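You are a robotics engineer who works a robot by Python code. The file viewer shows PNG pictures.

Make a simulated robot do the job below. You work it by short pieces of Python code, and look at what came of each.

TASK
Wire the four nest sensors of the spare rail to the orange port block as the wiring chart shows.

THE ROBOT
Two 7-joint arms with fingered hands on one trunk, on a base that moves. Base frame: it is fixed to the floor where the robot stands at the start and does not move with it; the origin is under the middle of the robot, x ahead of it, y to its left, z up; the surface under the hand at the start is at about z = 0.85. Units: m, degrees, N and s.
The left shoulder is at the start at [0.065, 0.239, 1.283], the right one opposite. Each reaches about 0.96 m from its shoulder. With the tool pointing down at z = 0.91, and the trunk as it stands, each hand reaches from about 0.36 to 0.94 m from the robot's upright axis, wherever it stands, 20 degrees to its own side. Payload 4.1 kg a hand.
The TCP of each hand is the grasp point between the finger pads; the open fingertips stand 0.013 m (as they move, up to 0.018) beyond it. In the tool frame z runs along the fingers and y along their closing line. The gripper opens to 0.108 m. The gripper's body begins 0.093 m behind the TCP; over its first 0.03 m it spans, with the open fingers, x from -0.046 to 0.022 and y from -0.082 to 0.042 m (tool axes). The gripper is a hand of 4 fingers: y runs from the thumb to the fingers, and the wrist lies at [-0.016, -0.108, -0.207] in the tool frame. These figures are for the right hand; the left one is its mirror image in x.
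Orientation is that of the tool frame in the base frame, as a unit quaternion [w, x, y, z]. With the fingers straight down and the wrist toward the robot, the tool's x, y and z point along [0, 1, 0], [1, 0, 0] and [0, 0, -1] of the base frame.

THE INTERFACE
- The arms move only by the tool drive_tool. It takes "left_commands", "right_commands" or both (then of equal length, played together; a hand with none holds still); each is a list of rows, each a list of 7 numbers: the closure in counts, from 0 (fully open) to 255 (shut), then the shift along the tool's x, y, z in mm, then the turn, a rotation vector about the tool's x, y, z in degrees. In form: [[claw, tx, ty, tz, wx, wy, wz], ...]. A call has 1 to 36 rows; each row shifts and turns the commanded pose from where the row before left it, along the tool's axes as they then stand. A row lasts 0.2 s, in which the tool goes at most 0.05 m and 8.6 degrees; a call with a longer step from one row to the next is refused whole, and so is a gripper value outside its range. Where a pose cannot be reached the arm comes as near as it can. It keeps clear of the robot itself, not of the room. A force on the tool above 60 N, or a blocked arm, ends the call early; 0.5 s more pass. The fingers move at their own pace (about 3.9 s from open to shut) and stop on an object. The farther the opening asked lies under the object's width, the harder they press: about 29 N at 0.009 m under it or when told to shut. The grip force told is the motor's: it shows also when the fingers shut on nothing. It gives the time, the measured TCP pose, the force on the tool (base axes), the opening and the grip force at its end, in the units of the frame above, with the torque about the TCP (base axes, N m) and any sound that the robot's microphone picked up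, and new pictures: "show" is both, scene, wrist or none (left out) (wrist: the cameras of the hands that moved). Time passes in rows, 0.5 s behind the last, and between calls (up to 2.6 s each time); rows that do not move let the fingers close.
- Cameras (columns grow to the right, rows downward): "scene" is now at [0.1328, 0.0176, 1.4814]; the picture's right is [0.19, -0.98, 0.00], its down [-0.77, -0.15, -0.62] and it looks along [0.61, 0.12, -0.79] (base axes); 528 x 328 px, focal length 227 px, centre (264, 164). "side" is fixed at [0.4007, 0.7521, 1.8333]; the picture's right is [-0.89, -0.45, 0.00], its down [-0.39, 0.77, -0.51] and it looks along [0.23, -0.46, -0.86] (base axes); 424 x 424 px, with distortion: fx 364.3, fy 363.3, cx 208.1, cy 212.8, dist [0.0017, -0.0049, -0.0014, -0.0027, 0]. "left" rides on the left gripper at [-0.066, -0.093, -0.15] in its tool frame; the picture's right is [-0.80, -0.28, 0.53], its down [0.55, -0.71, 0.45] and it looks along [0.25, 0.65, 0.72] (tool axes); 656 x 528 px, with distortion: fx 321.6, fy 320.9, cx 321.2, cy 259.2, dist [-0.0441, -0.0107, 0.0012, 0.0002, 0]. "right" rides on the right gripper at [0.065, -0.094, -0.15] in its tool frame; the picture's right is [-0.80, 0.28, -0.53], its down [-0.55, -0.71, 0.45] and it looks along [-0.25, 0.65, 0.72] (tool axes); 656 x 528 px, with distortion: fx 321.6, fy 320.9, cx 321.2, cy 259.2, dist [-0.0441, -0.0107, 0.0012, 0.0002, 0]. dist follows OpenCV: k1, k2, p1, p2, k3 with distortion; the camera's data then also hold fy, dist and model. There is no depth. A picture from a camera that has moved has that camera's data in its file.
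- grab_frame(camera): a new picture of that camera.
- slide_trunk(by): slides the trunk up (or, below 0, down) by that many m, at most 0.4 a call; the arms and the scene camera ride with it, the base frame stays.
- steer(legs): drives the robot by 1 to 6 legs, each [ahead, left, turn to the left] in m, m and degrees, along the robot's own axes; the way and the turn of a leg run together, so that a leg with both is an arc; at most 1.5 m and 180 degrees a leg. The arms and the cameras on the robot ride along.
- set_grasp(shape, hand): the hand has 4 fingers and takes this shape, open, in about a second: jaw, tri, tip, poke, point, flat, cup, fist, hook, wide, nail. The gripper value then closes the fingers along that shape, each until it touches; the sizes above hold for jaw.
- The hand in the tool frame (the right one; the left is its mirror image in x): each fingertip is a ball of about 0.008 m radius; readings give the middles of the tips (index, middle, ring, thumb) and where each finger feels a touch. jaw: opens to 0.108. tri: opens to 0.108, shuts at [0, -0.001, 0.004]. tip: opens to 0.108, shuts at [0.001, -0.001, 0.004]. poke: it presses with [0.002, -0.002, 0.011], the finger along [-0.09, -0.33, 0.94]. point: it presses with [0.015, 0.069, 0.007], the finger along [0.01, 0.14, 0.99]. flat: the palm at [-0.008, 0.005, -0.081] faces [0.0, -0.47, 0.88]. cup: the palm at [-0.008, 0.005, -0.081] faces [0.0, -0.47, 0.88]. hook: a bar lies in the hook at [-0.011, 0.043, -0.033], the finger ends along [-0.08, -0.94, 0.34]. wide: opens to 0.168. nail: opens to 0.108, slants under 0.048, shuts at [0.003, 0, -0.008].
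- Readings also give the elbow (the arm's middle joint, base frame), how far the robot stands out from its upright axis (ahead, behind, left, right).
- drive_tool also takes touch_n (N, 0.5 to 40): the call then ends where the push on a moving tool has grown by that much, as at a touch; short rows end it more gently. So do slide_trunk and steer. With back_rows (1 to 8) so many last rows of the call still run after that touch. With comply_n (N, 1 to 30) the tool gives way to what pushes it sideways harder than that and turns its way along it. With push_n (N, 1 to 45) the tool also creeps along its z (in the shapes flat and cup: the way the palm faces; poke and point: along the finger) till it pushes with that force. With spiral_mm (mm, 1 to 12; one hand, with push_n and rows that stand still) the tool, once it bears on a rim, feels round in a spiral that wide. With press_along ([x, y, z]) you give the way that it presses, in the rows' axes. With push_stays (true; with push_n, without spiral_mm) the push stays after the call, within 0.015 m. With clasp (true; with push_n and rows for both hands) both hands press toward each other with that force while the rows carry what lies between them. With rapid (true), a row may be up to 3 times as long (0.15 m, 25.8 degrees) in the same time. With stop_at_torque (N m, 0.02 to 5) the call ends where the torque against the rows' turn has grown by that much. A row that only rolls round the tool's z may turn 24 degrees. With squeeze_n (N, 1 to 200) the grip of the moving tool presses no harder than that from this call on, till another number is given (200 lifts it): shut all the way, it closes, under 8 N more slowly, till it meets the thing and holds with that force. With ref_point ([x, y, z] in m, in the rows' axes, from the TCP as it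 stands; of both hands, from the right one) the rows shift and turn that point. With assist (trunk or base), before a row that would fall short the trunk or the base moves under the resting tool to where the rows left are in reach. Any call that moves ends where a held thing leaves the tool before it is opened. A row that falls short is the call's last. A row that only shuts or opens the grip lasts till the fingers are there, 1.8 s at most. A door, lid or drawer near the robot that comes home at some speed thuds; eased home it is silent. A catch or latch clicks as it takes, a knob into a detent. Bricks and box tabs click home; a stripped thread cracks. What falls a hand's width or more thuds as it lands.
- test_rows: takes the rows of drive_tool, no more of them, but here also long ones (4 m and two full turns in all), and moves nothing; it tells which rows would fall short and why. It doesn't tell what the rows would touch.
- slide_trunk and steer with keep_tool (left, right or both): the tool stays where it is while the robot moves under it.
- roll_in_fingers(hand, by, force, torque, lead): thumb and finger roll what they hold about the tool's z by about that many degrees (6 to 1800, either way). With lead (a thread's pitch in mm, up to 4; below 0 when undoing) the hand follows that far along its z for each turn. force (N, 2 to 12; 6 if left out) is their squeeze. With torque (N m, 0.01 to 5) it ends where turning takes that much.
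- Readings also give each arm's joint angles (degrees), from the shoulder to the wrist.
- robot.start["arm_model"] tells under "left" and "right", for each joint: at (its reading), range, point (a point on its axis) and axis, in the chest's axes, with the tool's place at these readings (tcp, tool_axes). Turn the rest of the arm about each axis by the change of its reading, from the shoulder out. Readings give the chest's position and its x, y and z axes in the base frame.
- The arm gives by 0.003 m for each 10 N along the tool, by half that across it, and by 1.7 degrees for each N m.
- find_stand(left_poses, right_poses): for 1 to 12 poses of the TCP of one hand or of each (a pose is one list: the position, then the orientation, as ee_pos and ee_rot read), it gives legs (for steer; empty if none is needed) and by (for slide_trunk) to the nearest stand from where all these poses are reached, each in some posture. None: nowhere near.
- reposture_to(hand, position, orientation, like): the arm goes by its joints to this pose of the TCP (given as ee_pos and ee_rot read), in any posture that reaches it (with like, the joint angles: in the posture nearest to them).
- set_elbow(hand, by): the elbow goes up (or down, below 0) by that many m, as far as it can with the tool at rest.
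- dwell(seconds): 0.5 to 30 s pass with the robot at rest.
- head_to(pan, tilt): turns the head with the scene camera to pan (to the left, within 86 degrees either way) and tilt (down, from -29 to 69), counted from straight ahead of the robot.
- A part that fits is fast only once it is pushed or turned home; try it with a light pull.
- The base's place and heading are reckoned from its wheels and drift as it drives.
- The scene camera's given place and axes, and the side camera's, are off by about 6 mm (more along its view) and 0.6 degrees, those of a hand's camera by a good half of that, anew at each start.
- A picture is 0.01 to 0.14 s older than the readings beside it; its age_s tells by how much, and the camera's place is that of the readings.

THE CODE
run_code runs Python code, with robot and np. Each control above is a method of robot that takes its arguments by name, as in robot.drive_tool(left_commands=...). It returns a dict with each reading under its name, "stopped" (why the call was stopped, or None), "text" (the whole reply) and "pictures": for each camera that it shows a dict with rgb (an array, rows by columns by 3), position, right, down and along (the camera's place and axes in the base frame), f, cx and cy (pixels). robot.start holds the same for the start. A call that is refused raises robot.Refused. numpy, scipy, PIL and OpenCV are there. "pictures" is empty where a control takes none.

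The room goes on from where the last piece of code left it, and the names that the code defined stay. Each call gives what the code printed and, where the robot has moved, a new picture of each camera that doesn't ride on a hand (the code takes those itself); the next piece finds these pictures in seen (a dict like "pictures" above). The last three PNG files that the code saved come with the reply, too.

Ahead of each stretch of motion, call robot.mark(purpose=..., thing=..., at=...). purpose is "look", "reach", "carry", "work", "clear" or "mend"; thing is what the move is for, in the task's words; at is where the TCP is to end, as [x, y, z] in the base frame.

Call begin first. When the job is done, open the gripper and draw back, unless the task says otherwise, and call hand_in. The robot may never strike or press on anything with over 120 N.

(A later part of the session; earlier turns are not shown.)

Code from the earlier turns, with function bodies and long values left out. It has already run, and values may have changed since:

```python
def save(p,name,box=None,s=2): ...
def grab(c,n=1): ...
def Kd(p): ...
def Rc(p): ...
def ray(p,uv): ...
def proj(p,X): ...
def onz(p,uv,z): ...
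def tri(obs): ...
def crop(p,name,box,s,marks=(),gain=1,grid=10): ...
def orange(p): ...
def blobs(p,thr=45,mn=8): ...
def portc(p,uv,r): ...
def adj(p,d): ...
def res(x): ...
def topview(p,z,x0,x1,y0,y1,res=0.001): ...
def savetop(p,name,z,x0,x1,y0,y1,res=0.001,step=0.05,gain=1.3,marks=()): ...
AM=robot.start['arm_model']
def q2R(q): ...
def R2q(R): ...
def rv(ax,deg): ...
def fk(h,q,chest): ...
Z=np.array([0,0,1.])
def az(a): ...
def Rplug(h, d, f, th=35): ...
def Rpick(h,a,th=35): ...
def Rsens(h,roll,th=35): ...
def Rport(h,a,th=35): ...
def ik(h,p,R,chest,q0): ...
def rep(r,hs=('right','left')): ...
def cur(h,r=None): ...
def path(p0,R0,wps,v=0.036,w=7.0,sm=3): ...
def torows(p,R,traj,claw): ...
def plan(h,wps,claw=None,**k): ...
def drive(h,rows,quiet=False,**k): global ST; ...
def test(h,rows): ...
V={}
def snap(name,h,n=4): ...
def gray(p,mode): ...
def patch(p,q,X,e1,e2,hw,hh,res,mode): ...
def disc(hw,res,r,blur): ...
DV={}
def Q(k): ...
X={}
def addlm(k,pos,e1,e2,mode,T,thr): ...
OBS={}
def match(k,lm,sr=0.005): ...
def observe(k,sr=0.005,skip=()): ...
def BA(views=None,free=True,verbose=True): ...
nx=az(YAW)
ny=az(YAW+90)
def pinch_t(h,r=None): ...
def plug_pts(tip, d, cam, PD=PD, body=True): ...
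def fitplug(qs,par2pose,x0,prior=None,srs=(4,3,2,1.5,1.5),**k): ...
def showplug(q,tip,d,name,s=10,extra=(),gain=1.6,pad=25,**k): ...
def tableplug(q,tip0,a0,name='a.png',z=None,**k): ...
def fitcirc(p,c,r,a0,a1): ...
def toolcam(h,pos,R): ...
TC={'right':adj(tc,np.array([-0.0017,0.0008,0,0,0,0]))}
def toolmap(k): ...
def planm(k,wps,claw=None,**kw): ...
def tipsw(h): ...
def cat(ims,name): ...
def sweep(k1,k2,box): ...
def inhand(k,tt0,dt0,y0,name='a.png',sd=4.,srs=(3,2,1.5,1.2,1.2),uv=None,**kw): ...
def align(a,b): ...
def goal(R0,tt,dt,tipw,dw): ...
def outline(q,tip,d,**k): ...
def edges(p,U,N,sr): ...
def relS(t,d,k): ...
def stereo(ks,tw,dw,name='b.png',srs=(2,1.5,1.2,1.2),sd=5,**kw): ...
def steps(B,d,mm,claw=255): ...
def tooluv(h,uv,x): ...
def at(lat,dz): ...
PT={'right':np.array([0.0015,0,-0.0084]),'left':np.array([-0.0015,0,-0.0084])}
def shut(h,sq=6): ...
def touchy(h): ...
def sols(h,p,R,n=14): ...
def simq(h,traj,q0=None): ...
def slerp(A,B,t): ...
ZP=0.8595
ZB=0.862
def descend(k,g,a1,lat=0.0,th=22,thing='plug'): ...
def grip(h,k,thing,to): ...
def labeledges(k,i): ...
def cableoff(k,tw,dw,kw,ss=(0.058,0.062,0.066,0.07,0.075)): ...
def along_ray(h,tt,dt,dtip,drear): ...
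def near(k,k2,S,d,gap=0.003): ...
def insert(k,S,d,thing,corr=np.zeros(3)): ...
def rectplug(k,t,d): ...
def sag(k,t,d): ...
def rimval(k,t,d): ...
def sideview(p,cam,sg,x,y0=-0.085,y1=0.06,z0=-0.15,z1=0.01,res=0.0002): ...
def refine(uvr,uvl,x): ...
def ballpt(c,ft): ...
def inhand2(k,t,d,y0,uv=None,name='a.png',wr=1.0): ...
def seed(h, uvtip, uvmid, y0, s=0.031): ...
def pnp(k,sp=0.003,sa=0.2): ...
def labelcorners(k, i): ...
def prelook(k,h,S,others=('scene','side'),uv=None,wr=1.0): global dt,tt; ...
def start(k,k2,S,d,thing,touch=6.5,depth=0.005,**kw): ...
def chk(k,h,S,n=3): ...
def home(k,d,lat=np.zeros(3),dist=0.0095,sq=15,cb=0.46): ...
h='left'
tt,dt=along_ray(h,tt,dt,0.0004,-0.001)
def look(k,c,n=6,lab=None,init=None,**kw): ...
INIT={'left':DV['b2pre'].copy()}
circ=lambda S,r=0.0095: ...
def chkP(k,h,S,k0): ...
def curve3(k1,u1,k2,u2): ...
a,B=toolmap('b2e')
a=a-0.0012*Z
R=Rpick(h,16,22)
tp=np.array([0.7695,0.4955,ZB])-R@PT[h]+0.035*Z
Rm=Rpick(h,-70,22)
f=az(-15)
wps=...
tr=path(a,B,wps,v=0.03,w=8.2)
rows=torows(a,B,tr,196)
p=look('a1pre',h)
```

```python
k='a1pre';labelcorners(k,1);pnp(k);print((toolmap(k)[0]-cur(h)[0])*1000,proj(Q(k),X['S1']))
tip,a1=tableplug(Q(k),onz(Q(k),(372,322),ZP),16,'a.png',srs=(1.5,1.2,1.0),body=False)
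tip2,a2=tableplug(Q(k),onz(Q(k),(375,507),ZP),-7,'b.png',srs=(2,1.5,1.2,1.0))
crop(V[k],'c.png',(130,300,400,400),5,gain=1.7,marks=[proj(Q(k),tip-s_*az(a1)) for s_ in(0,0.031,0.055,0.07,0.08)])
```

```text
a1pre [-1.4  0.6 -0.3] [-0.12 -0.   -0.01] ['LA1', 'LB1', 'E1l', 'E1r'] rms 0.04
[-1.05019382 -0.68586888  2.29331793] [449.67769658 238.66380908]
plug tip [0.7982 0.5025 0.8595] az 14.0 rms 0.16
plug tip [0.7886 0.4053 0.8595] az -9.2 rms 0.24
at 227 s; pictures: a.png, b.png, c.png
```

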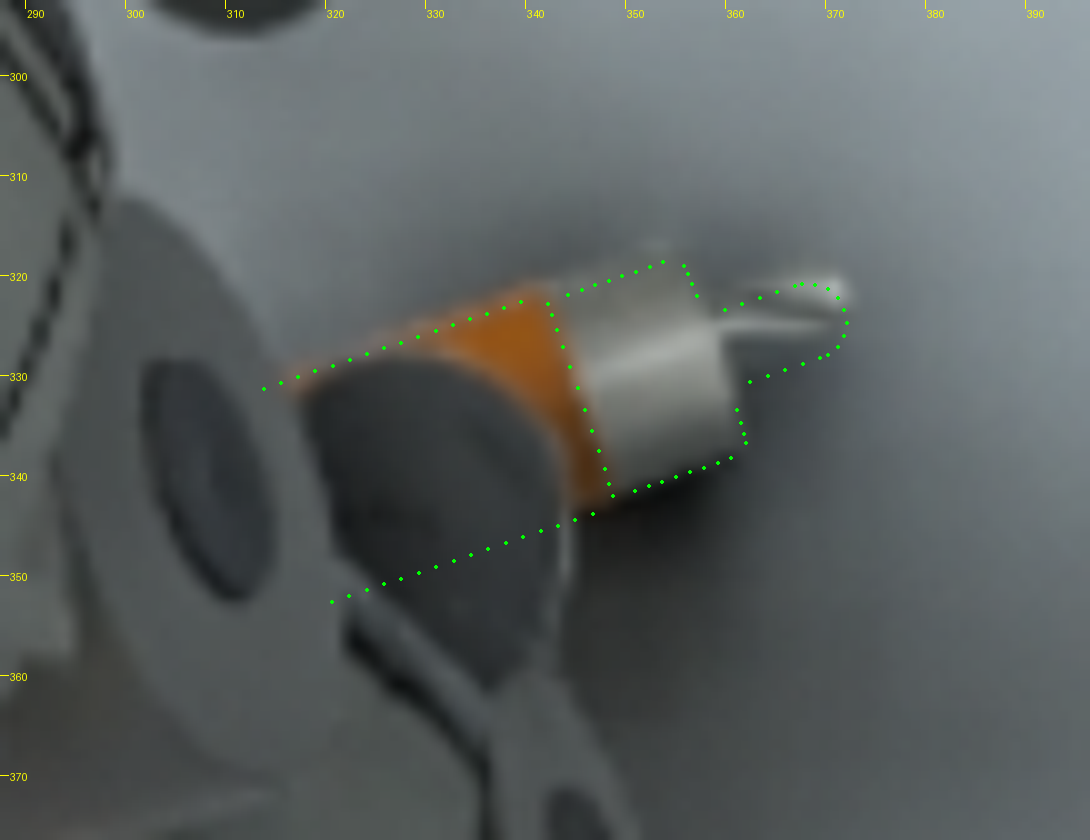

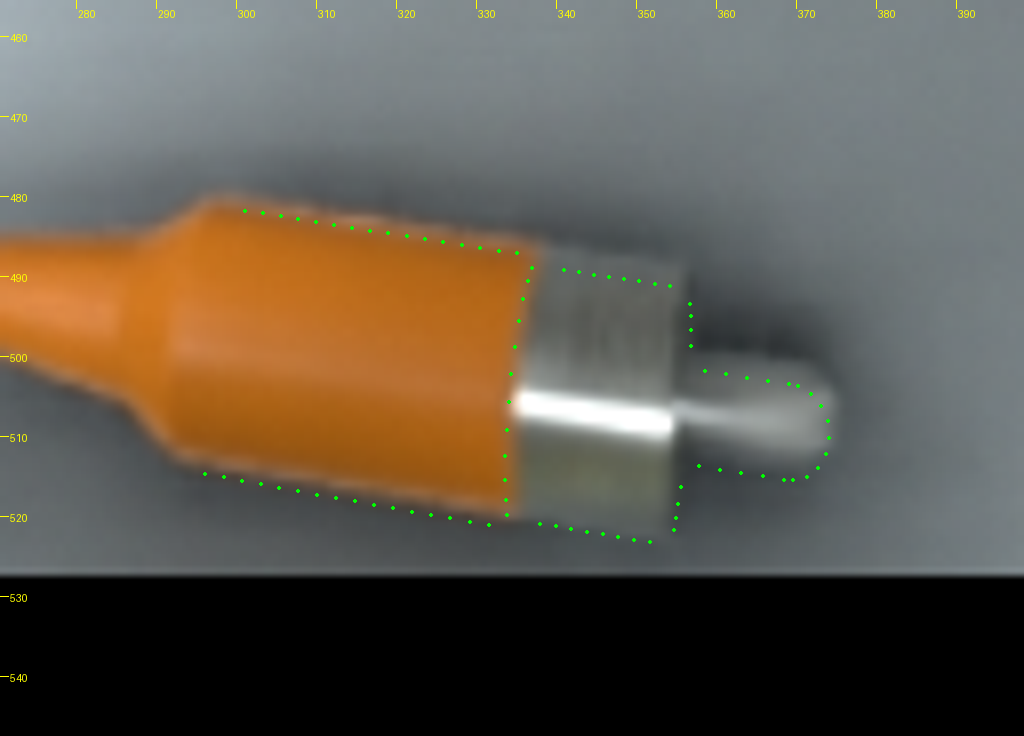

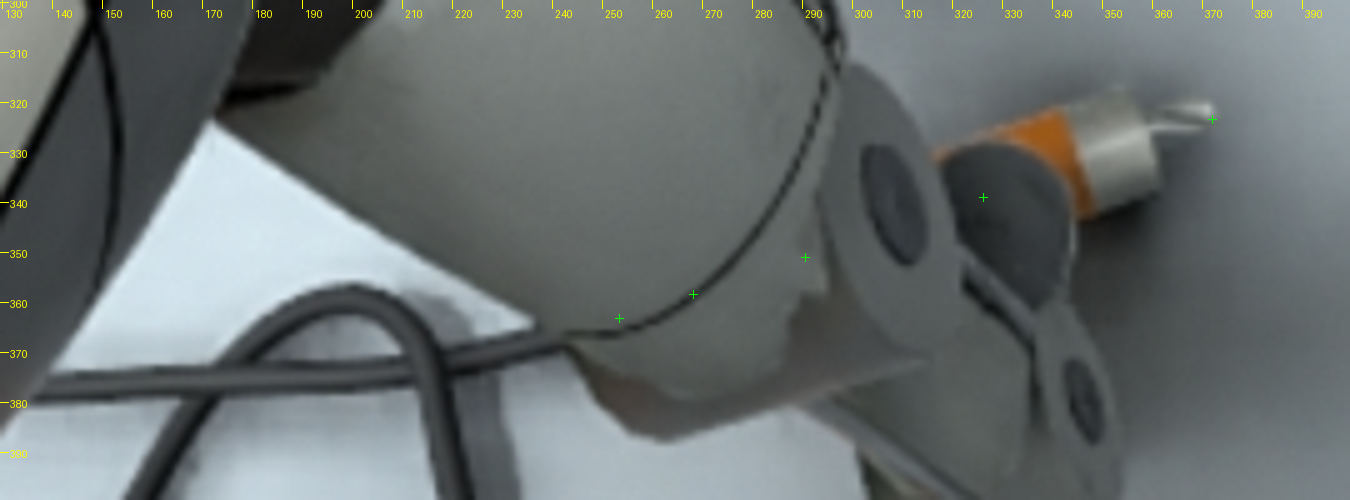

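```python
a1=14.5;g=tip+np.array([0,0.0007,0])-0.031*az(a1)
descend(k,g,a1,lat=0,thing='plug of the cable for nest 1')
p=snap('a1down',h);crop(p,'a.png',(270,250,400,360),8,gain=1.7)
```

```text
t 230.2 stopped stopped in row 14 (left hand): the force on the tool changed by as much as was asked; the commanded pose now lies on the row's line, as far along as the tool got
left pos [0.768, 0.498, 0.8519] rot [0.191, -0.128, 0.973, 0.024] F [-0.1, 0.4, 0.6] T [-0.01, -0.02, 0.01] w 0.0256 gf 0.1
   tips [-0.0018, 0.0191, -0.0067] [0.0003, -0.0219, -0.009] q [25.6, 6.1, -3.7, 78.8, -33.8, -98.1, 114.4] elb [0.3784, 0.3729, 0.9564]
   left joints allow a turn about the tool's z of : [360.0, -90.0]
   stopped in row 14 (left hand) : the force on the tool changed by as much as was asked; the commanded pose now lies on the row's line, as far along as the tool got
tips [[0.7622, 0.5162, 0.8587], [0.7701, 0.4759, 0.8602]] touch []
at 230 s; pictures: scene, side, a.png
```

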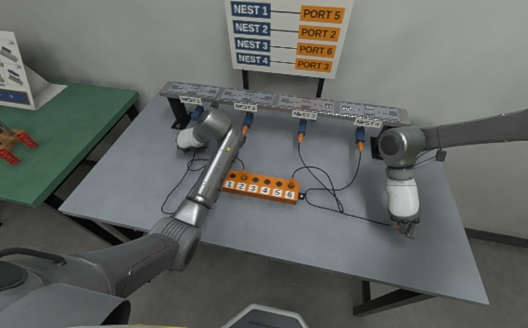

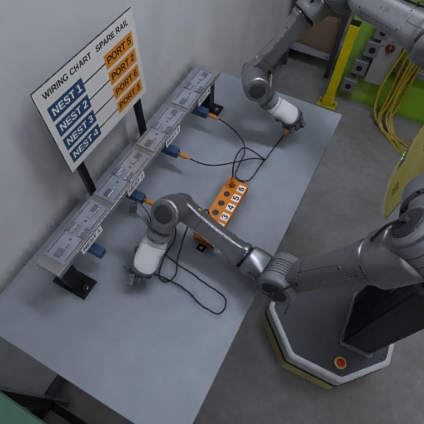

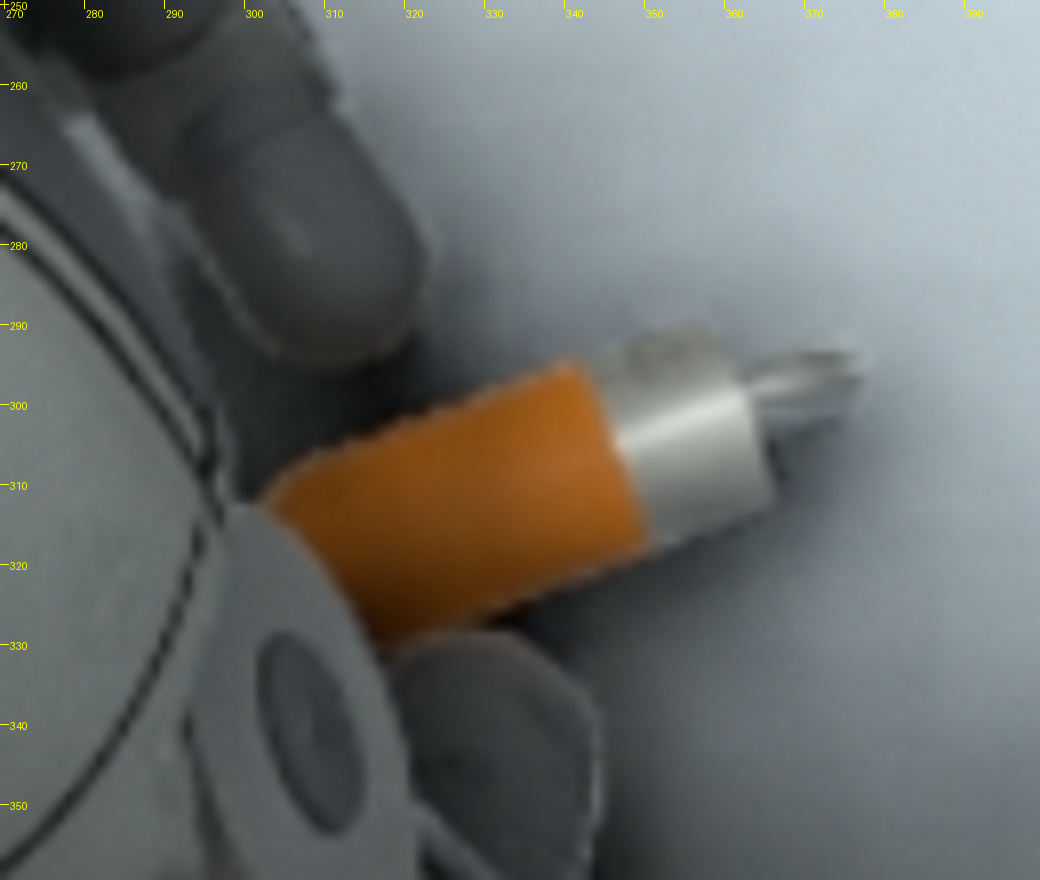

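```python
grip(h,'a1','plug to the nest 1 sensor',X['S1']-0.05*nx)
```

```text
t 232.6 stopped None
left pos [0.7698, 0.4971, 0.8498] rot [0.191, -0.127, 0.973, 0.024] F [0.9, -0.1, 2.2] T [-0.02, -0.01, -0.02] w 0.0102 gf 7.2
   tips [-0.0028, 0.0122, -0.0082] [-0.0008, -0.0137, -0.0089] q [25.6, 6.0, -3.7, 78.5, -33.9, -97.9, 114.5] elb [0.3784, 0.3729, 0.9564]
   left_mean force : [0.59, -0.33, 2.73]
   left_touch : [[-0.002, 0.0077, -0.0082], None, None, [-0.0009, -0.0073, -0.0079]]
   right_mean force : [0.21, 0.0, -0.32]
   left joints allow a turn about the tool's z of : [360.0, -90.0]
tips [[0.7662, 0.5088, 0.8584], [0.7708, 0.4832, 0.8584]] touch [[0.7666, 0.5042, 0.8581], None, None, [0.7696, 0.4895, 0.8575]]
t 234.3 stopped None
left pos [0.7701, 0.4966, 0.8809] rot [0.191, -0.127, 0.973, 0.024] F [0.2, -0.3, 0.1] T [-0.01, 0.0, -0.03] w 0.0098 gf 6.4
   tips [-0.0027, 0.0121, -0.0066] [-0.0008, -0.0137, -0.0089] q [26.8, 6.1, -2.9, 82.0, -34.3, -101.4, 111.4] elb [0.3867, 0.3745, 0.959]
   left_touch : [[-0.0013, 0.007, -0.0055], None, None, [-0.0012, -0.0067, -0.0072]]
   left joints allow a turn about the tool's z of : [160.0, -100.0]
tips [[0.767, 0.5083, 0.888], [0.7711, 0.4827, 0.8895]] touch [[0.7675, 0.5032, 0.8865], None, None, [0.7703, 0.4897, 0.888]]
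a1lift [-2.4  2.6  0.9] [0.07 0.06 0.04] ['LA1', 'LB1'] rms 0.02
a1lift [-1.6  1.9  2.3] [ 0.02  0.02 -0.  ] ['LB1'] rms 0.00
at 234 s; pictures: scene, side, b.png
```

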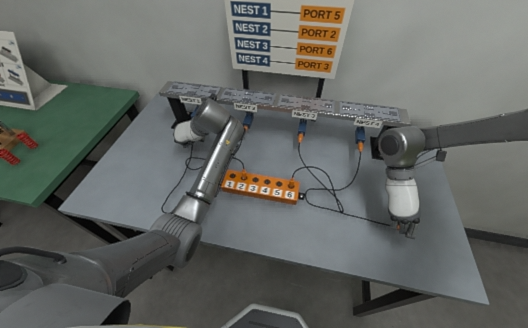

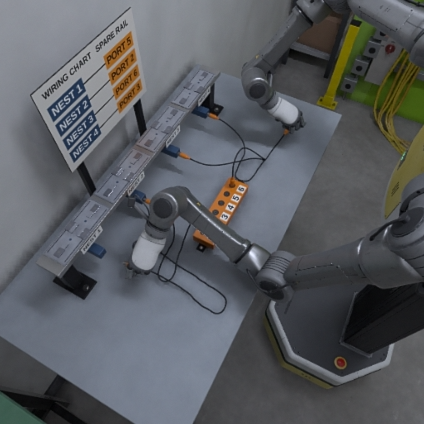

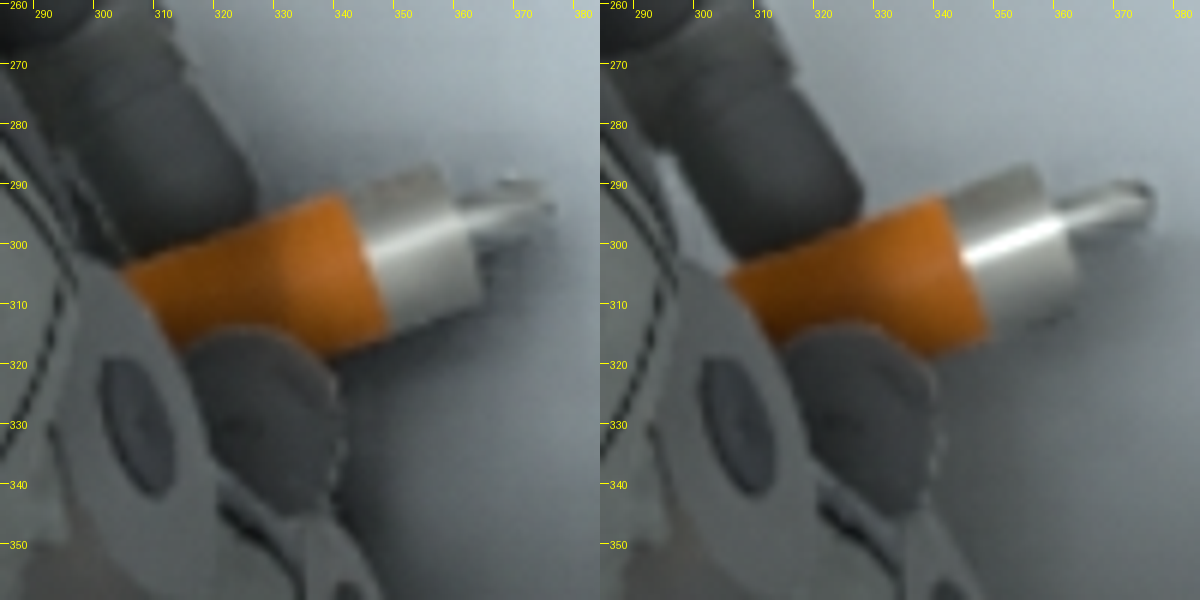

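```python
tt,dt=seed(h,(377,292.5),(322,312),0.0008)
tt,dt=inhand('a1lift',tt,dt,0.0008,sd=1,uv=(377,292.5),name=None,srs=(2,1.5,1.2,1.0));rimval('a1lift',tt,dt)
DV['a1lift']=DV['a1pre'].copy()
a,B=toolmap('a1lift');tp,R=goal(Rsens(h,40,22),tt,dt,X['S1']-0.019*nx,nx)
rows=planm('a1lift',[(tp,R)],v=0.012,w=6.0);t_=test(h,rows)
if t_.startswith('every'):
    robot.mark(purpose='carry',thing='plug to the nest 1 sensor',at=list(map(float,tp)))
    drive(h,rows,squeeze_n=13);tipsw(h)
    p=snap('s1a0',h);crop(p,'c.png',(0,0,656,528),2,grid=0,gain=1.4);crop(p,'a.png',(285,240,425,350),7,gain=1.5)
```

```text
in hand tip [-0.0301  0.0003  0.0057] d [-0.931 -0.017  0.364] pitch 21.3 yaw -1.0 s 0.0313 axis off [0.0008 0.0016 0.0021] rms 0.18
   rim 0.048 (less bias -0.002) model -0.042 res 0.032
11 rows: every row is in reach
left fingertips at the last pose, as now bent (base frame): [[0.792, 0.523, 0.91], [0.762, 0.543, 0.957], [0.742, 0.543, 0.959], [0.79, 0.505, 0.928]]
t 237.2 stopped None
left pos [0.7916, 0.5082, 0.9123] rot [0.163, -0.065, 0.923, -0.342] F [0.0, 0.2, 0.1] T [-0.02, -0.03, 0.02] w 0.0089 gf 13.3
   tips [-0.0033, 0.0123, -0.0078] [-0.0022, -0.012, -0.0086] q [32.4, 12.5, 19.2, 87.6, 8.5, -106.2, 93.1] elb [0.4186, 0.4235, 0.9898]
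   left_touch : [[-0.0017, 0.0076, -0.0057], None, None, [-0.0014, -0.0068, -0.0077]]
   left joints allow a turn about the tool's z of : [180.0, -20.0]
tips [[0.7919, 0.523, 0.9107], [0.7908, 0.5049, 0.9268]] touch [[0.7912, 0.5178, 0.9118], None, None, [0.7903, 0.5081, 0.9226]]
at 238 s; pictures: scene, side, c.png, a.png
```

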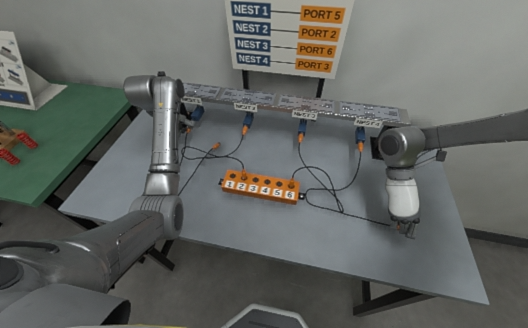

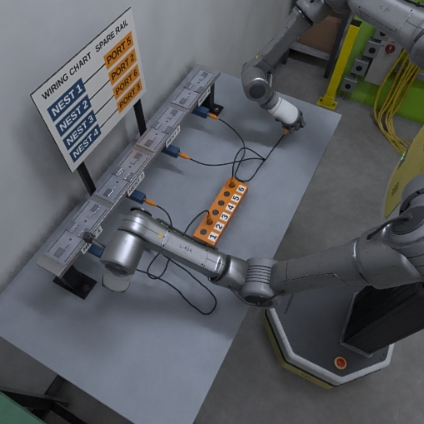

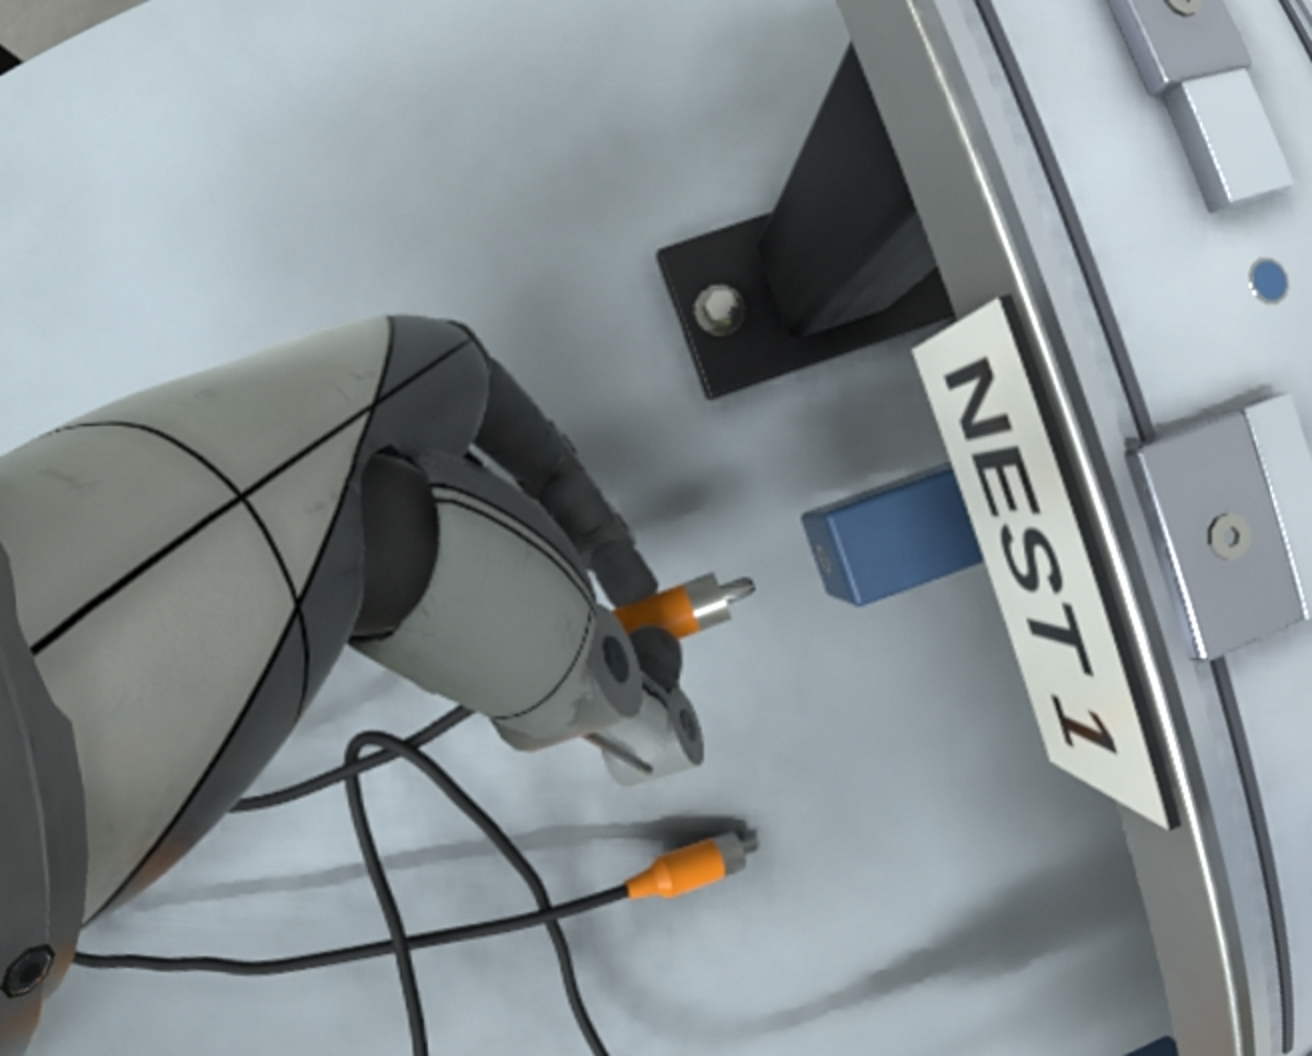

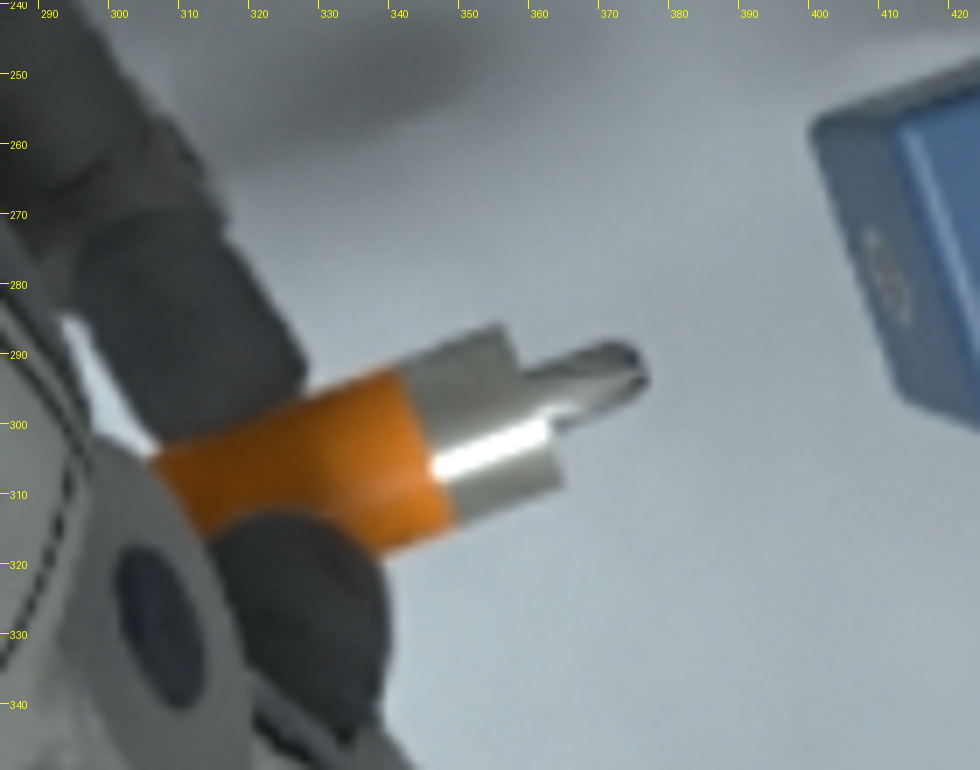

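```python
tt,dt=seed(h,(377,292),(322,312),0.0008)
prelook('s1a',h,'S1',others=('scene',),uv=(377,292),wr=0.7)
a,B=toolmap('s1a');print((a-cur(h)[0])*1000,{a_:(proj(Q('s1a'),X[a_])-OBS['s1a'][a_]).round(2).tolist() for a_ in OBS['s1a']})
tw=a+B@tt;dw=B@dt
showplug(Q('s1ascene'),tw,dw,'b.png',s=24,pad=12,extra=[proj(Q('s1ascene'),tw-s_*dw) for s_ in(0.055,0.065,0.075)]+[proj(Q('s1ascene'),X['S1'])])
```

```text
s1a [-1.   3.3 -0.5] [ 0.05 -0.    0.03] ['LA1', 'LB1'] rms 0.01
s1a [-0.7  3.3 -0.1] [0.04 0.   0.  ] ['LA1', 'LB1'] rms 0.01
s1a [-0.7  3.7 -0.2] [-0.18  0.08  0.07] ['LA1', 'LB1', 'E1l', 'E1r'] rms 0.09
in hand tip [-0.0297  0.0005  0.0066] d [-0.931 -0.011  0.365] pitch 21.4 yaw -0.6 s 0.0305 axis off [0.0014 0.0007 0.0036] rms 0.23
   rim -0.031 (less bias -0.081) model -0.045 res 0.024
in hand tip [-0.0293  0.0009  0.0072] d [-0.924  0.001  0.383] pitch 22.5 yaw 0.1 s 0.0304 axis off [0.0015 0.0007 0.0037] rms 0.22
   rim -0.030 (less bias -0.080) model -0.068 res 0.024
tip rel S1 (along,left,up) mm [-21.22  -0.8   -3.68] dir [ 0.999  0.006 -0.036]
s1ascene cable offset mm [8.65, -8.2, -5.2, -5.55, -6.68] sensitivity 0.71
[-0.6572946   0.3926086   3.61947498] {'LA1': [0.02, 0.11], 'LB1': [0.12, 0.09], 'E1l': [-0.07, -0.13], 'E1r': [-0.06, -0.08]}
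at 238 s; pictures: a.png, b.png
```

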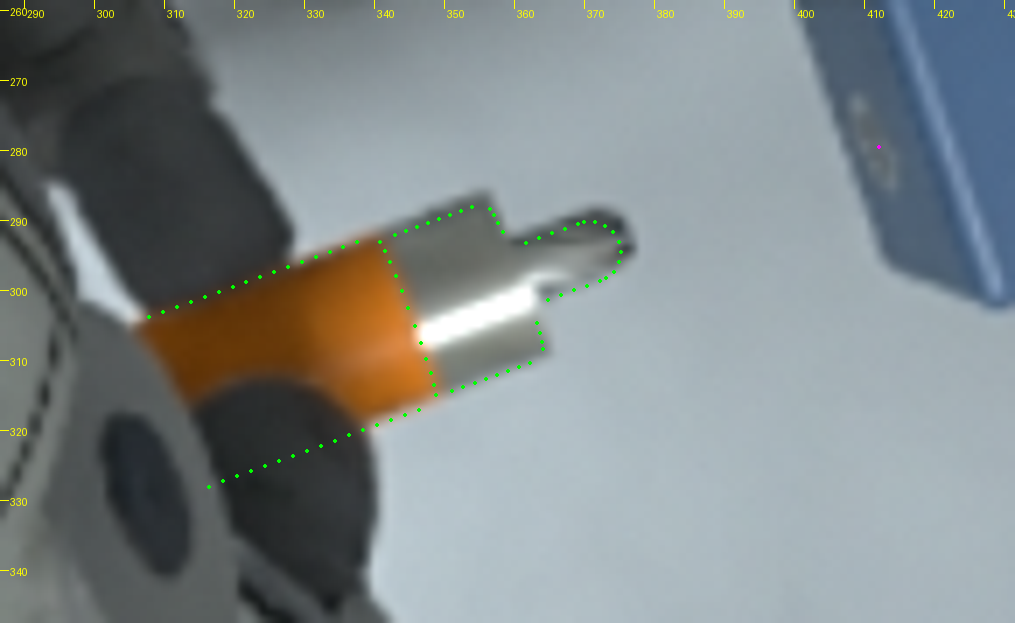

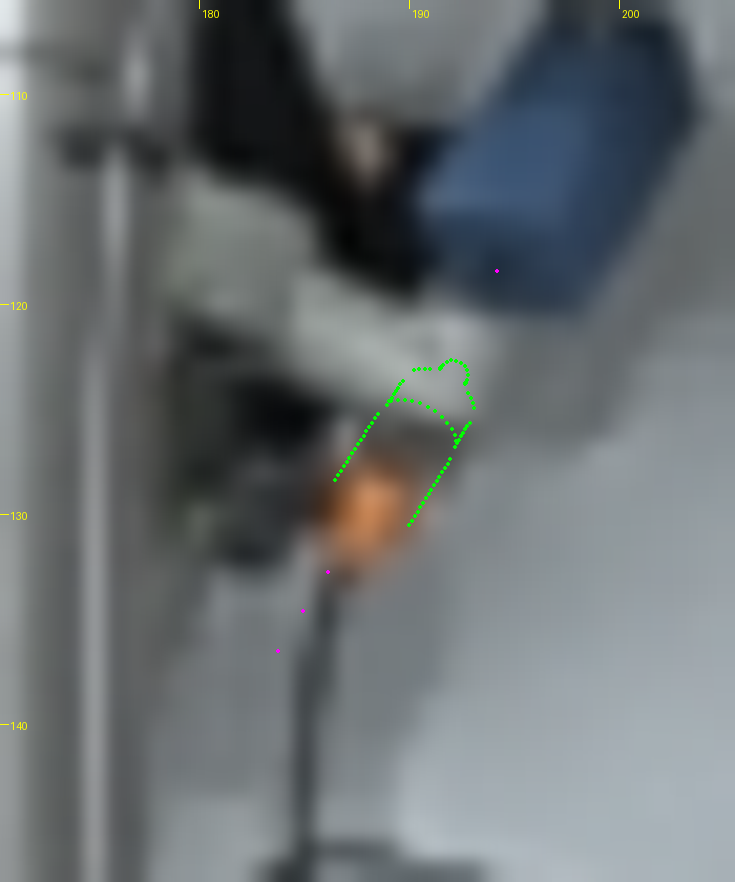

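```python
q=dict(TC[h],rgb=V['s1a']['rgb']);U,N=outline(q,tt,dt);T,w=edges(q,U,N,2)
print(np.round(((T-U)*N).sum(1),1));print(w.round(1))
U2,_=outline(Q('s1a'),tw,dw);print(np.abs(U2-U).max())
im1=showplug(q,tt,dt,None,s=10,pad=6,extra=list(T))
im2=showplug(dict(TC[h],rgb=V['s1a0']['rgb']),tt,dt,None,s=10,pad=6);cat([im1,im2],'a.png')
```

```text
[ 1.2  1.9  1.4  2.   1.4  1.9  2.   1.9  1.6  1.5  1.5  2.   1.6  0.1
  0.2  0.1  0.4  0.  -0.2 -0.6 -0.9 -0.5  0.  -0.4 -0.7 -1.  -1.1 -1.4
 -0.5 -0.1  0.   0.4  0.   0.1  0.  -0.1 -0.1  0.1 -0.1  0.1  0.   0.2
 -0.7 -0.9 -0.9 -0.7 -0.6 -2.   0.1 -0.4 -1.9 -0.9  0.9 -0.5 -2.  -1.5
 -2.  -0.6  1.4  2.   2.   2.   2.   2.   0.6  0.1 -0.4  0.4  0.7  0.6
  0.9  0.5  0.7  0.9  1.   0.2  0.1  0.  -0.4 -0.5  0.  -0.1 -0.4  0.
  0.   0.  -0.1]
[1.  1.  1.  0.  1.  1.  0.  1.  1.  1.  1.  0.  1.  1.  1.  1.  1.  1.
 1.  0.9 0.9 0.8 0.8 1.  0.9 1.  1.  1.  1.  1.  1.  1.  1.  1.  1.  1.
 1.  1.  1.  1.  1.  1.  1.  1.  1.  1.  1.  0.  0.  0.3 0.  0.  0.  0.
 0.  0.  0.  0.  1.  0.  0.  0.  0.  0.  1.  1.  1.  1.  1.  1.  1.  1.
 1.  1.  1.  1.  1.  1.  1.  1.  1.  1.  1.  1.  1.  1.  1. ]
2.8421709430404007e-13
at 238 s; pictures: a.png
```

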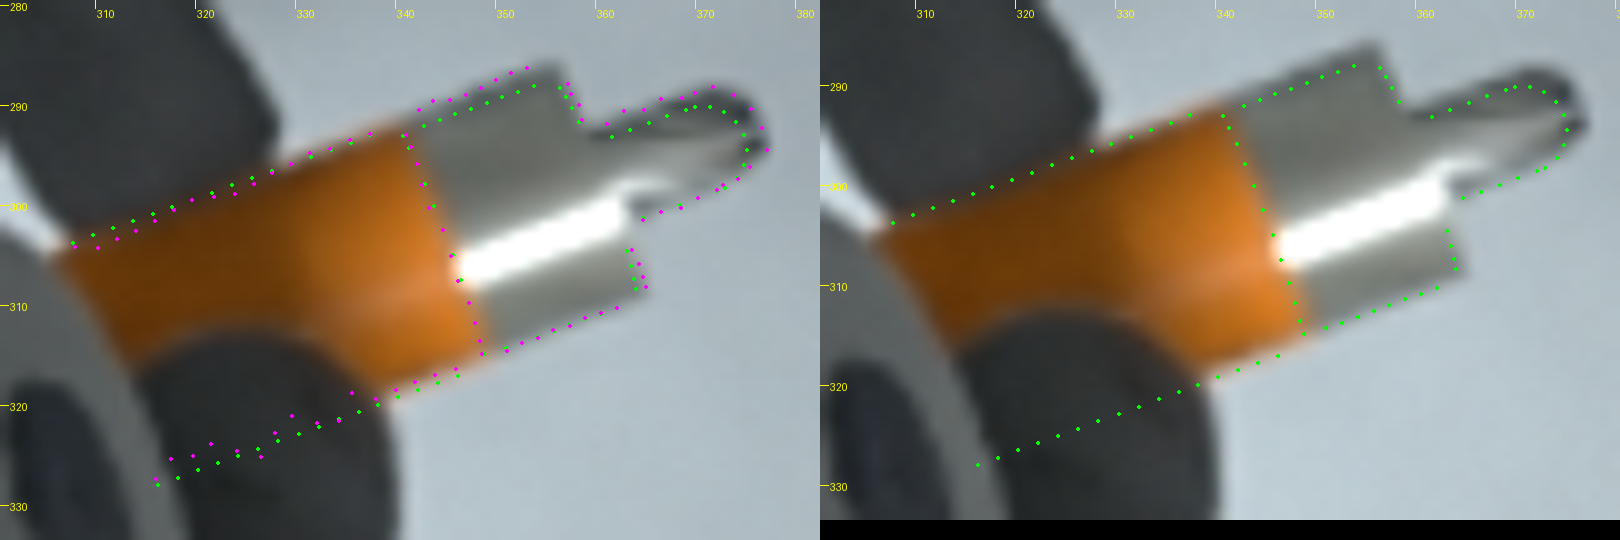

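```python
tt,dt=seed(h,(376.8,291.8),(322,312.3),0.0007);print(tt,dt)
a,B=toolmap('s1a');relS(a+B@tt,B@dt,'S1')
INIT['left']=DV['s1a'].copy()
robot.mark(purpose='carry',thing='plug to the nest 1 sensor',at=list(map(float,X['S1']-0.034*nx)))
near('s1a','s1b','S1',nx,0.0035)
a,B=toolmap('s1b');print((a-cur(h)[0])*1000);tw=a+B@tt;dw=B@dt
look('s1bs','scene',10)
showplug(Q('s1bs'),tw,dw,'b.png',s=24,pad=12,extra=[proj(Q('s1bs'),tw-s_*dw) for s_ in(0.055,0.065,0.075)]+[proj(Q('s1bs'),X['S1'])])
```

```text
[-0.03069763  0.00074313  0.00684   ] [-0.93041674  0.00133406  0.3665009 ]
tip rel S1 (along,left,up) mm [-20.07  -0.41  -2.97] dir [ 1.     0.018 -0.021]
t 239.8 stopped None
left pos [0.8094, 0.5092, 0.9152] rot [0.172, -0.052, 0.922, -0.343] F [-0.2, -0.6, -1.3] T [0.0, -0.02, 0.0] w 0.0089 gf 12.7
   tips [-0.0033, 0.0123, -0.0078] [-0.0022, -0.012, -0.0086] q [33.9, 13.2, 19.0, 84.6, 9.1, -103.5, 92.3] elb [0.4306, 0.425, 0.995]
   left_touch : [[-0.0026, 0.0068, -0.006], None, None, [-0.0014, -0.0065, -0.0078]]
   left joints allow a turn about the tool's z of : [170.0, -30.0]
s1b [-1.   2.3  0.5] [0.03 0.   0.03] ['LA1', 'LB1'] rms 0.01
s1b [-1.   2.3  0.4] [0.04 0.   0.04] ['LA1', 'LB1'] rms 0.01
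s1b [-0.9  2.7  0.3] [-0.2   0.09  0.05] ['LA1', 'LB1', 'E1l', 'E1r'] rms 0.09
tip rel S1 (along,left,up) mm [-3.    0.4   0.23] dir [ 1.    -0.     0.004]
['LA1', 'LB1', 'E1l', 'E1r']
[-1.36023058  0.40657443  3.11119745]
at 241 s; pictures: scene, side, a.png, b.png
```

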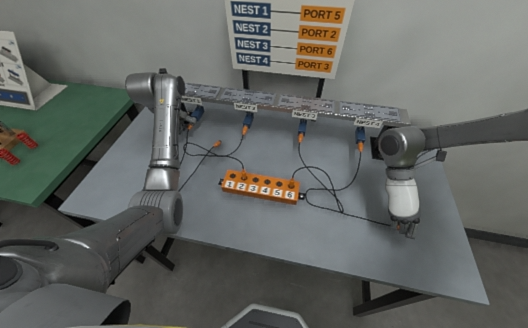

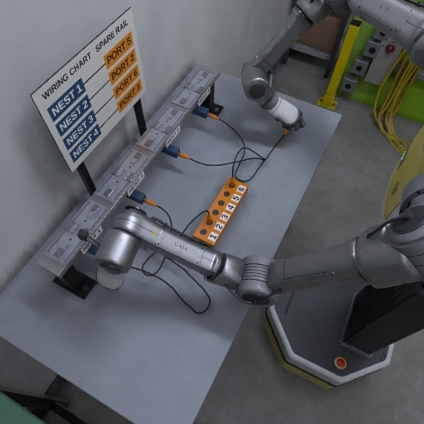

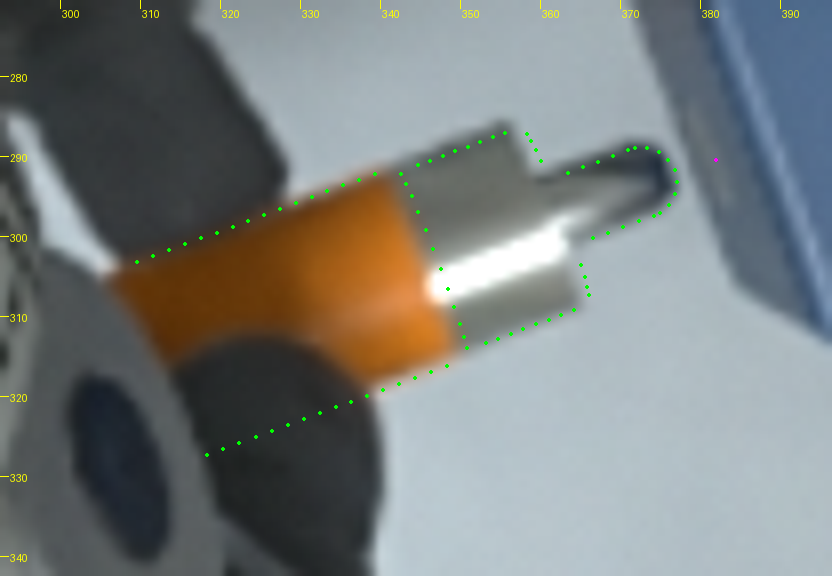

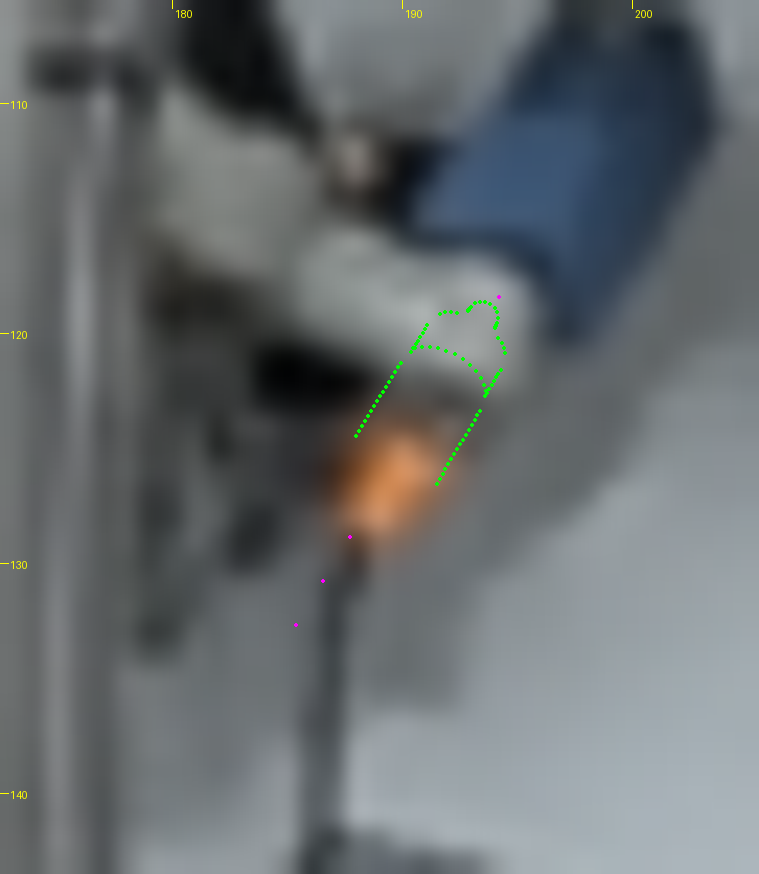

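```python
a,B=toolmap('s1b');lat=-0.0003*ny
robot.mark(purpose='work',thing='press the plug into the nest 1 sensor',at=list(map(float,a+0.0125*nx)))
drive(h,planm('s1b',[(a+lat+0.0015*nx,B,0.002),(a+lat+0.0078*nx,B,0.0009)],sm=1),touch_n=5.5);tipsw(h)
chk('s1c',h,'S1')
```

```text
t 243.3 stopped None
left pos [0.815, 0.5085, 0.9147] rot [0.172, -0.053, 0.922, -0.343] F [-3.6, 0.0, -0.3] T [0.0, -0.04, 0.0] w 0.0088 gf 13.0
   tips [-0.0033, 0.0123, -0.0078] [-0.0022, -0.012, -0.0086] q [34.7, 13.4, 18.8, 83.1, 9.1, -102.7, 92.5] elb [0.4332, 0.4239, 0.9992]
   left_touch : [[-0.0028, 0.0074, -0.0062], None, None, [-0.0013, -0.0063, -0.0067]]
   left joints allow a turn about the tool's z of : [170.0, -70.0]
tips [[0.8156, 0.5233, 0.9131], [0.8138, 0.5051, 0.9292]] touch [[0.8156, 0.5185, 0.915], None, None, [0.8137, 0.5081, 0.9239]]
s1c [-0.4  2.1  1.1] [0.02 0.01 0.01] ['LA1', 'LB1'] rms 0.00
s1c [-0.6  2.1  0.8] [0.03 0.   0.02] ['LA1', 'LB1'] rms 0.01
s1c [-0.4  2.5  0.7] [-0.25  0.1   0.03] ['LA1', 'LB1', 'E1l', 'E1r'] rms 0.10
tip rel S1 (along,left,up) mm [ 2.92  0.21 -0.18] dir [1.    0.    0.005]
at 243 s; pictures: scene, side, a.png
```

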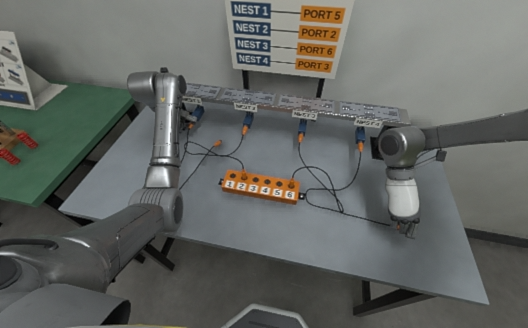

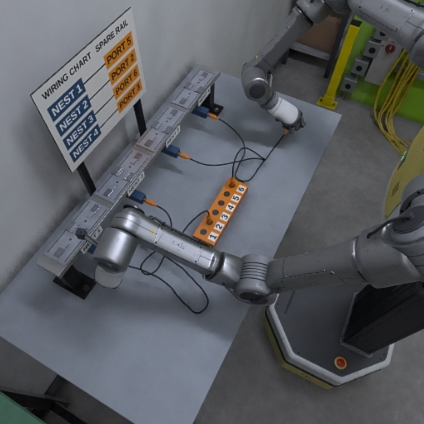

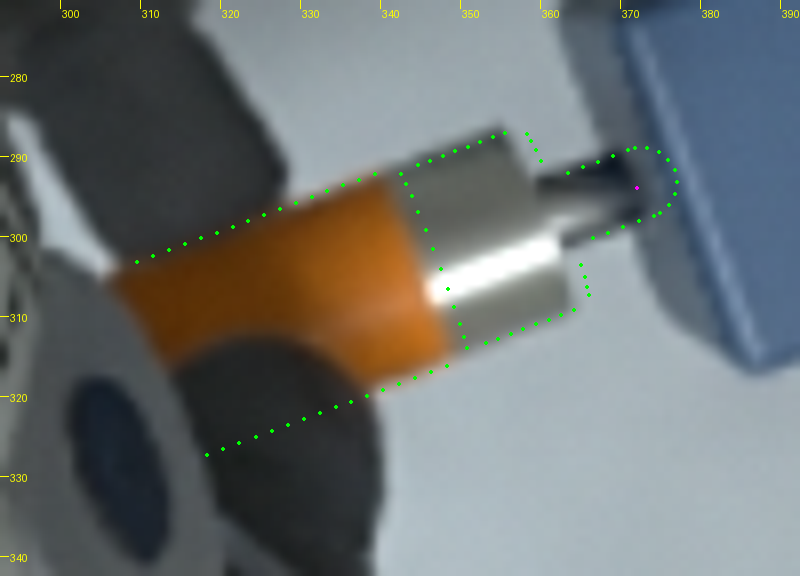

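```python
ok=home('s1c',nx,np.zeros(3),dist=0.009,sq=22,cb=0.44);print(ok)
chk('s1d',h,'S1')
look('s10','scene',8);look('d10','side',8)
cat([savetop(Q('s10'),None,0.857,0.45,0.9,0.2,0.7,0.0007),savetop(Q('d10'),None,0.857,0.45,0.9,0.2,0.7,0.0007)],'b.png')
crop(V['s1d'],'c.png',(0,0,656,528),2,grid=50,gain=1.4)
```

```text
t 246.2 stopped None
left pos [0.8238, 0.5099, 0.9157] rot [0.172, -0.053, 0.922, -0.343] F [-10.4, -0.4, 0.5] T [0.01, -0.05, 0.01] w 0.0094 gf 22.3
   tips [-0.003, 0.0113, -0.0081] [-0.002, -0.0123, -0.0099] q [35.7, 13.8, 18.6, 80.9, 9.1, -101.6, 92.5] elb [0.4429, 0.4235, 1.003]
   left_touch : [[-0.0018, 0.0067, -0.0065], None, None, [-0.0004, -0.0065, -0.0067]]
   left joints allow a turn about the tool's z of : [160.0, -70.0]
   heard : snap
tips [[0.824, 0.5241, 0.9149], [0.8219, 0.5071, 0.9312]] touch [[0.8233, 0.5194, 0.9164], None, None, [0.8217, 0.5092, 0.9248]]
t 248.1 stopped None
left pos [0.8224, 0.5097, 0.9152] rot [0.172, -0.053, 0.922, -0.343] F [3.2, 0.2, -1.9] T [0.01, 0.02, -0.03] w 0.0094 gf 21.5
   tips [-0.003, 0.0113, -0.0081] [-0.002, -0.0117, -0.0092] q [35.4, 13.6, 18.7, 81.8, 9.1, -102.2, 92.5] elb [0.4373, 0.4208, 1.0014]
   left_mean force : [2.45, 0.55, -1.33]
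   left_touch : [[-0.0023, 0.0069, -0.0068], None, None, [-0.001, -0.0064, -0.0079]]
   right_mean force : [0.11, -0.09, -0.13]
   left joints allow a turn about the tool's z of : [160.0, -70.0]
True
s1d [-0.9  2.   0.6] [0.03 0.   0.04] ['LA1', 'LB1'] rms 0.01
s1d [-1.   2.   0.4] [0.03 0.   0.05] ['LA1', 'LB1'] rms 0.02
s1d [-0.8  2.5  0.4] [-0.28  0.12  0.06] ['LA1', 'LB1', 'E1l', 'E1r'] rms 0.12
tip rel S1 (along,left,up) mm [9.51 0.09 0.01] dir [ 1.    -0.001  0.003]
at 248 s; pictures: scene, side, a.png, b.png, c.png
```

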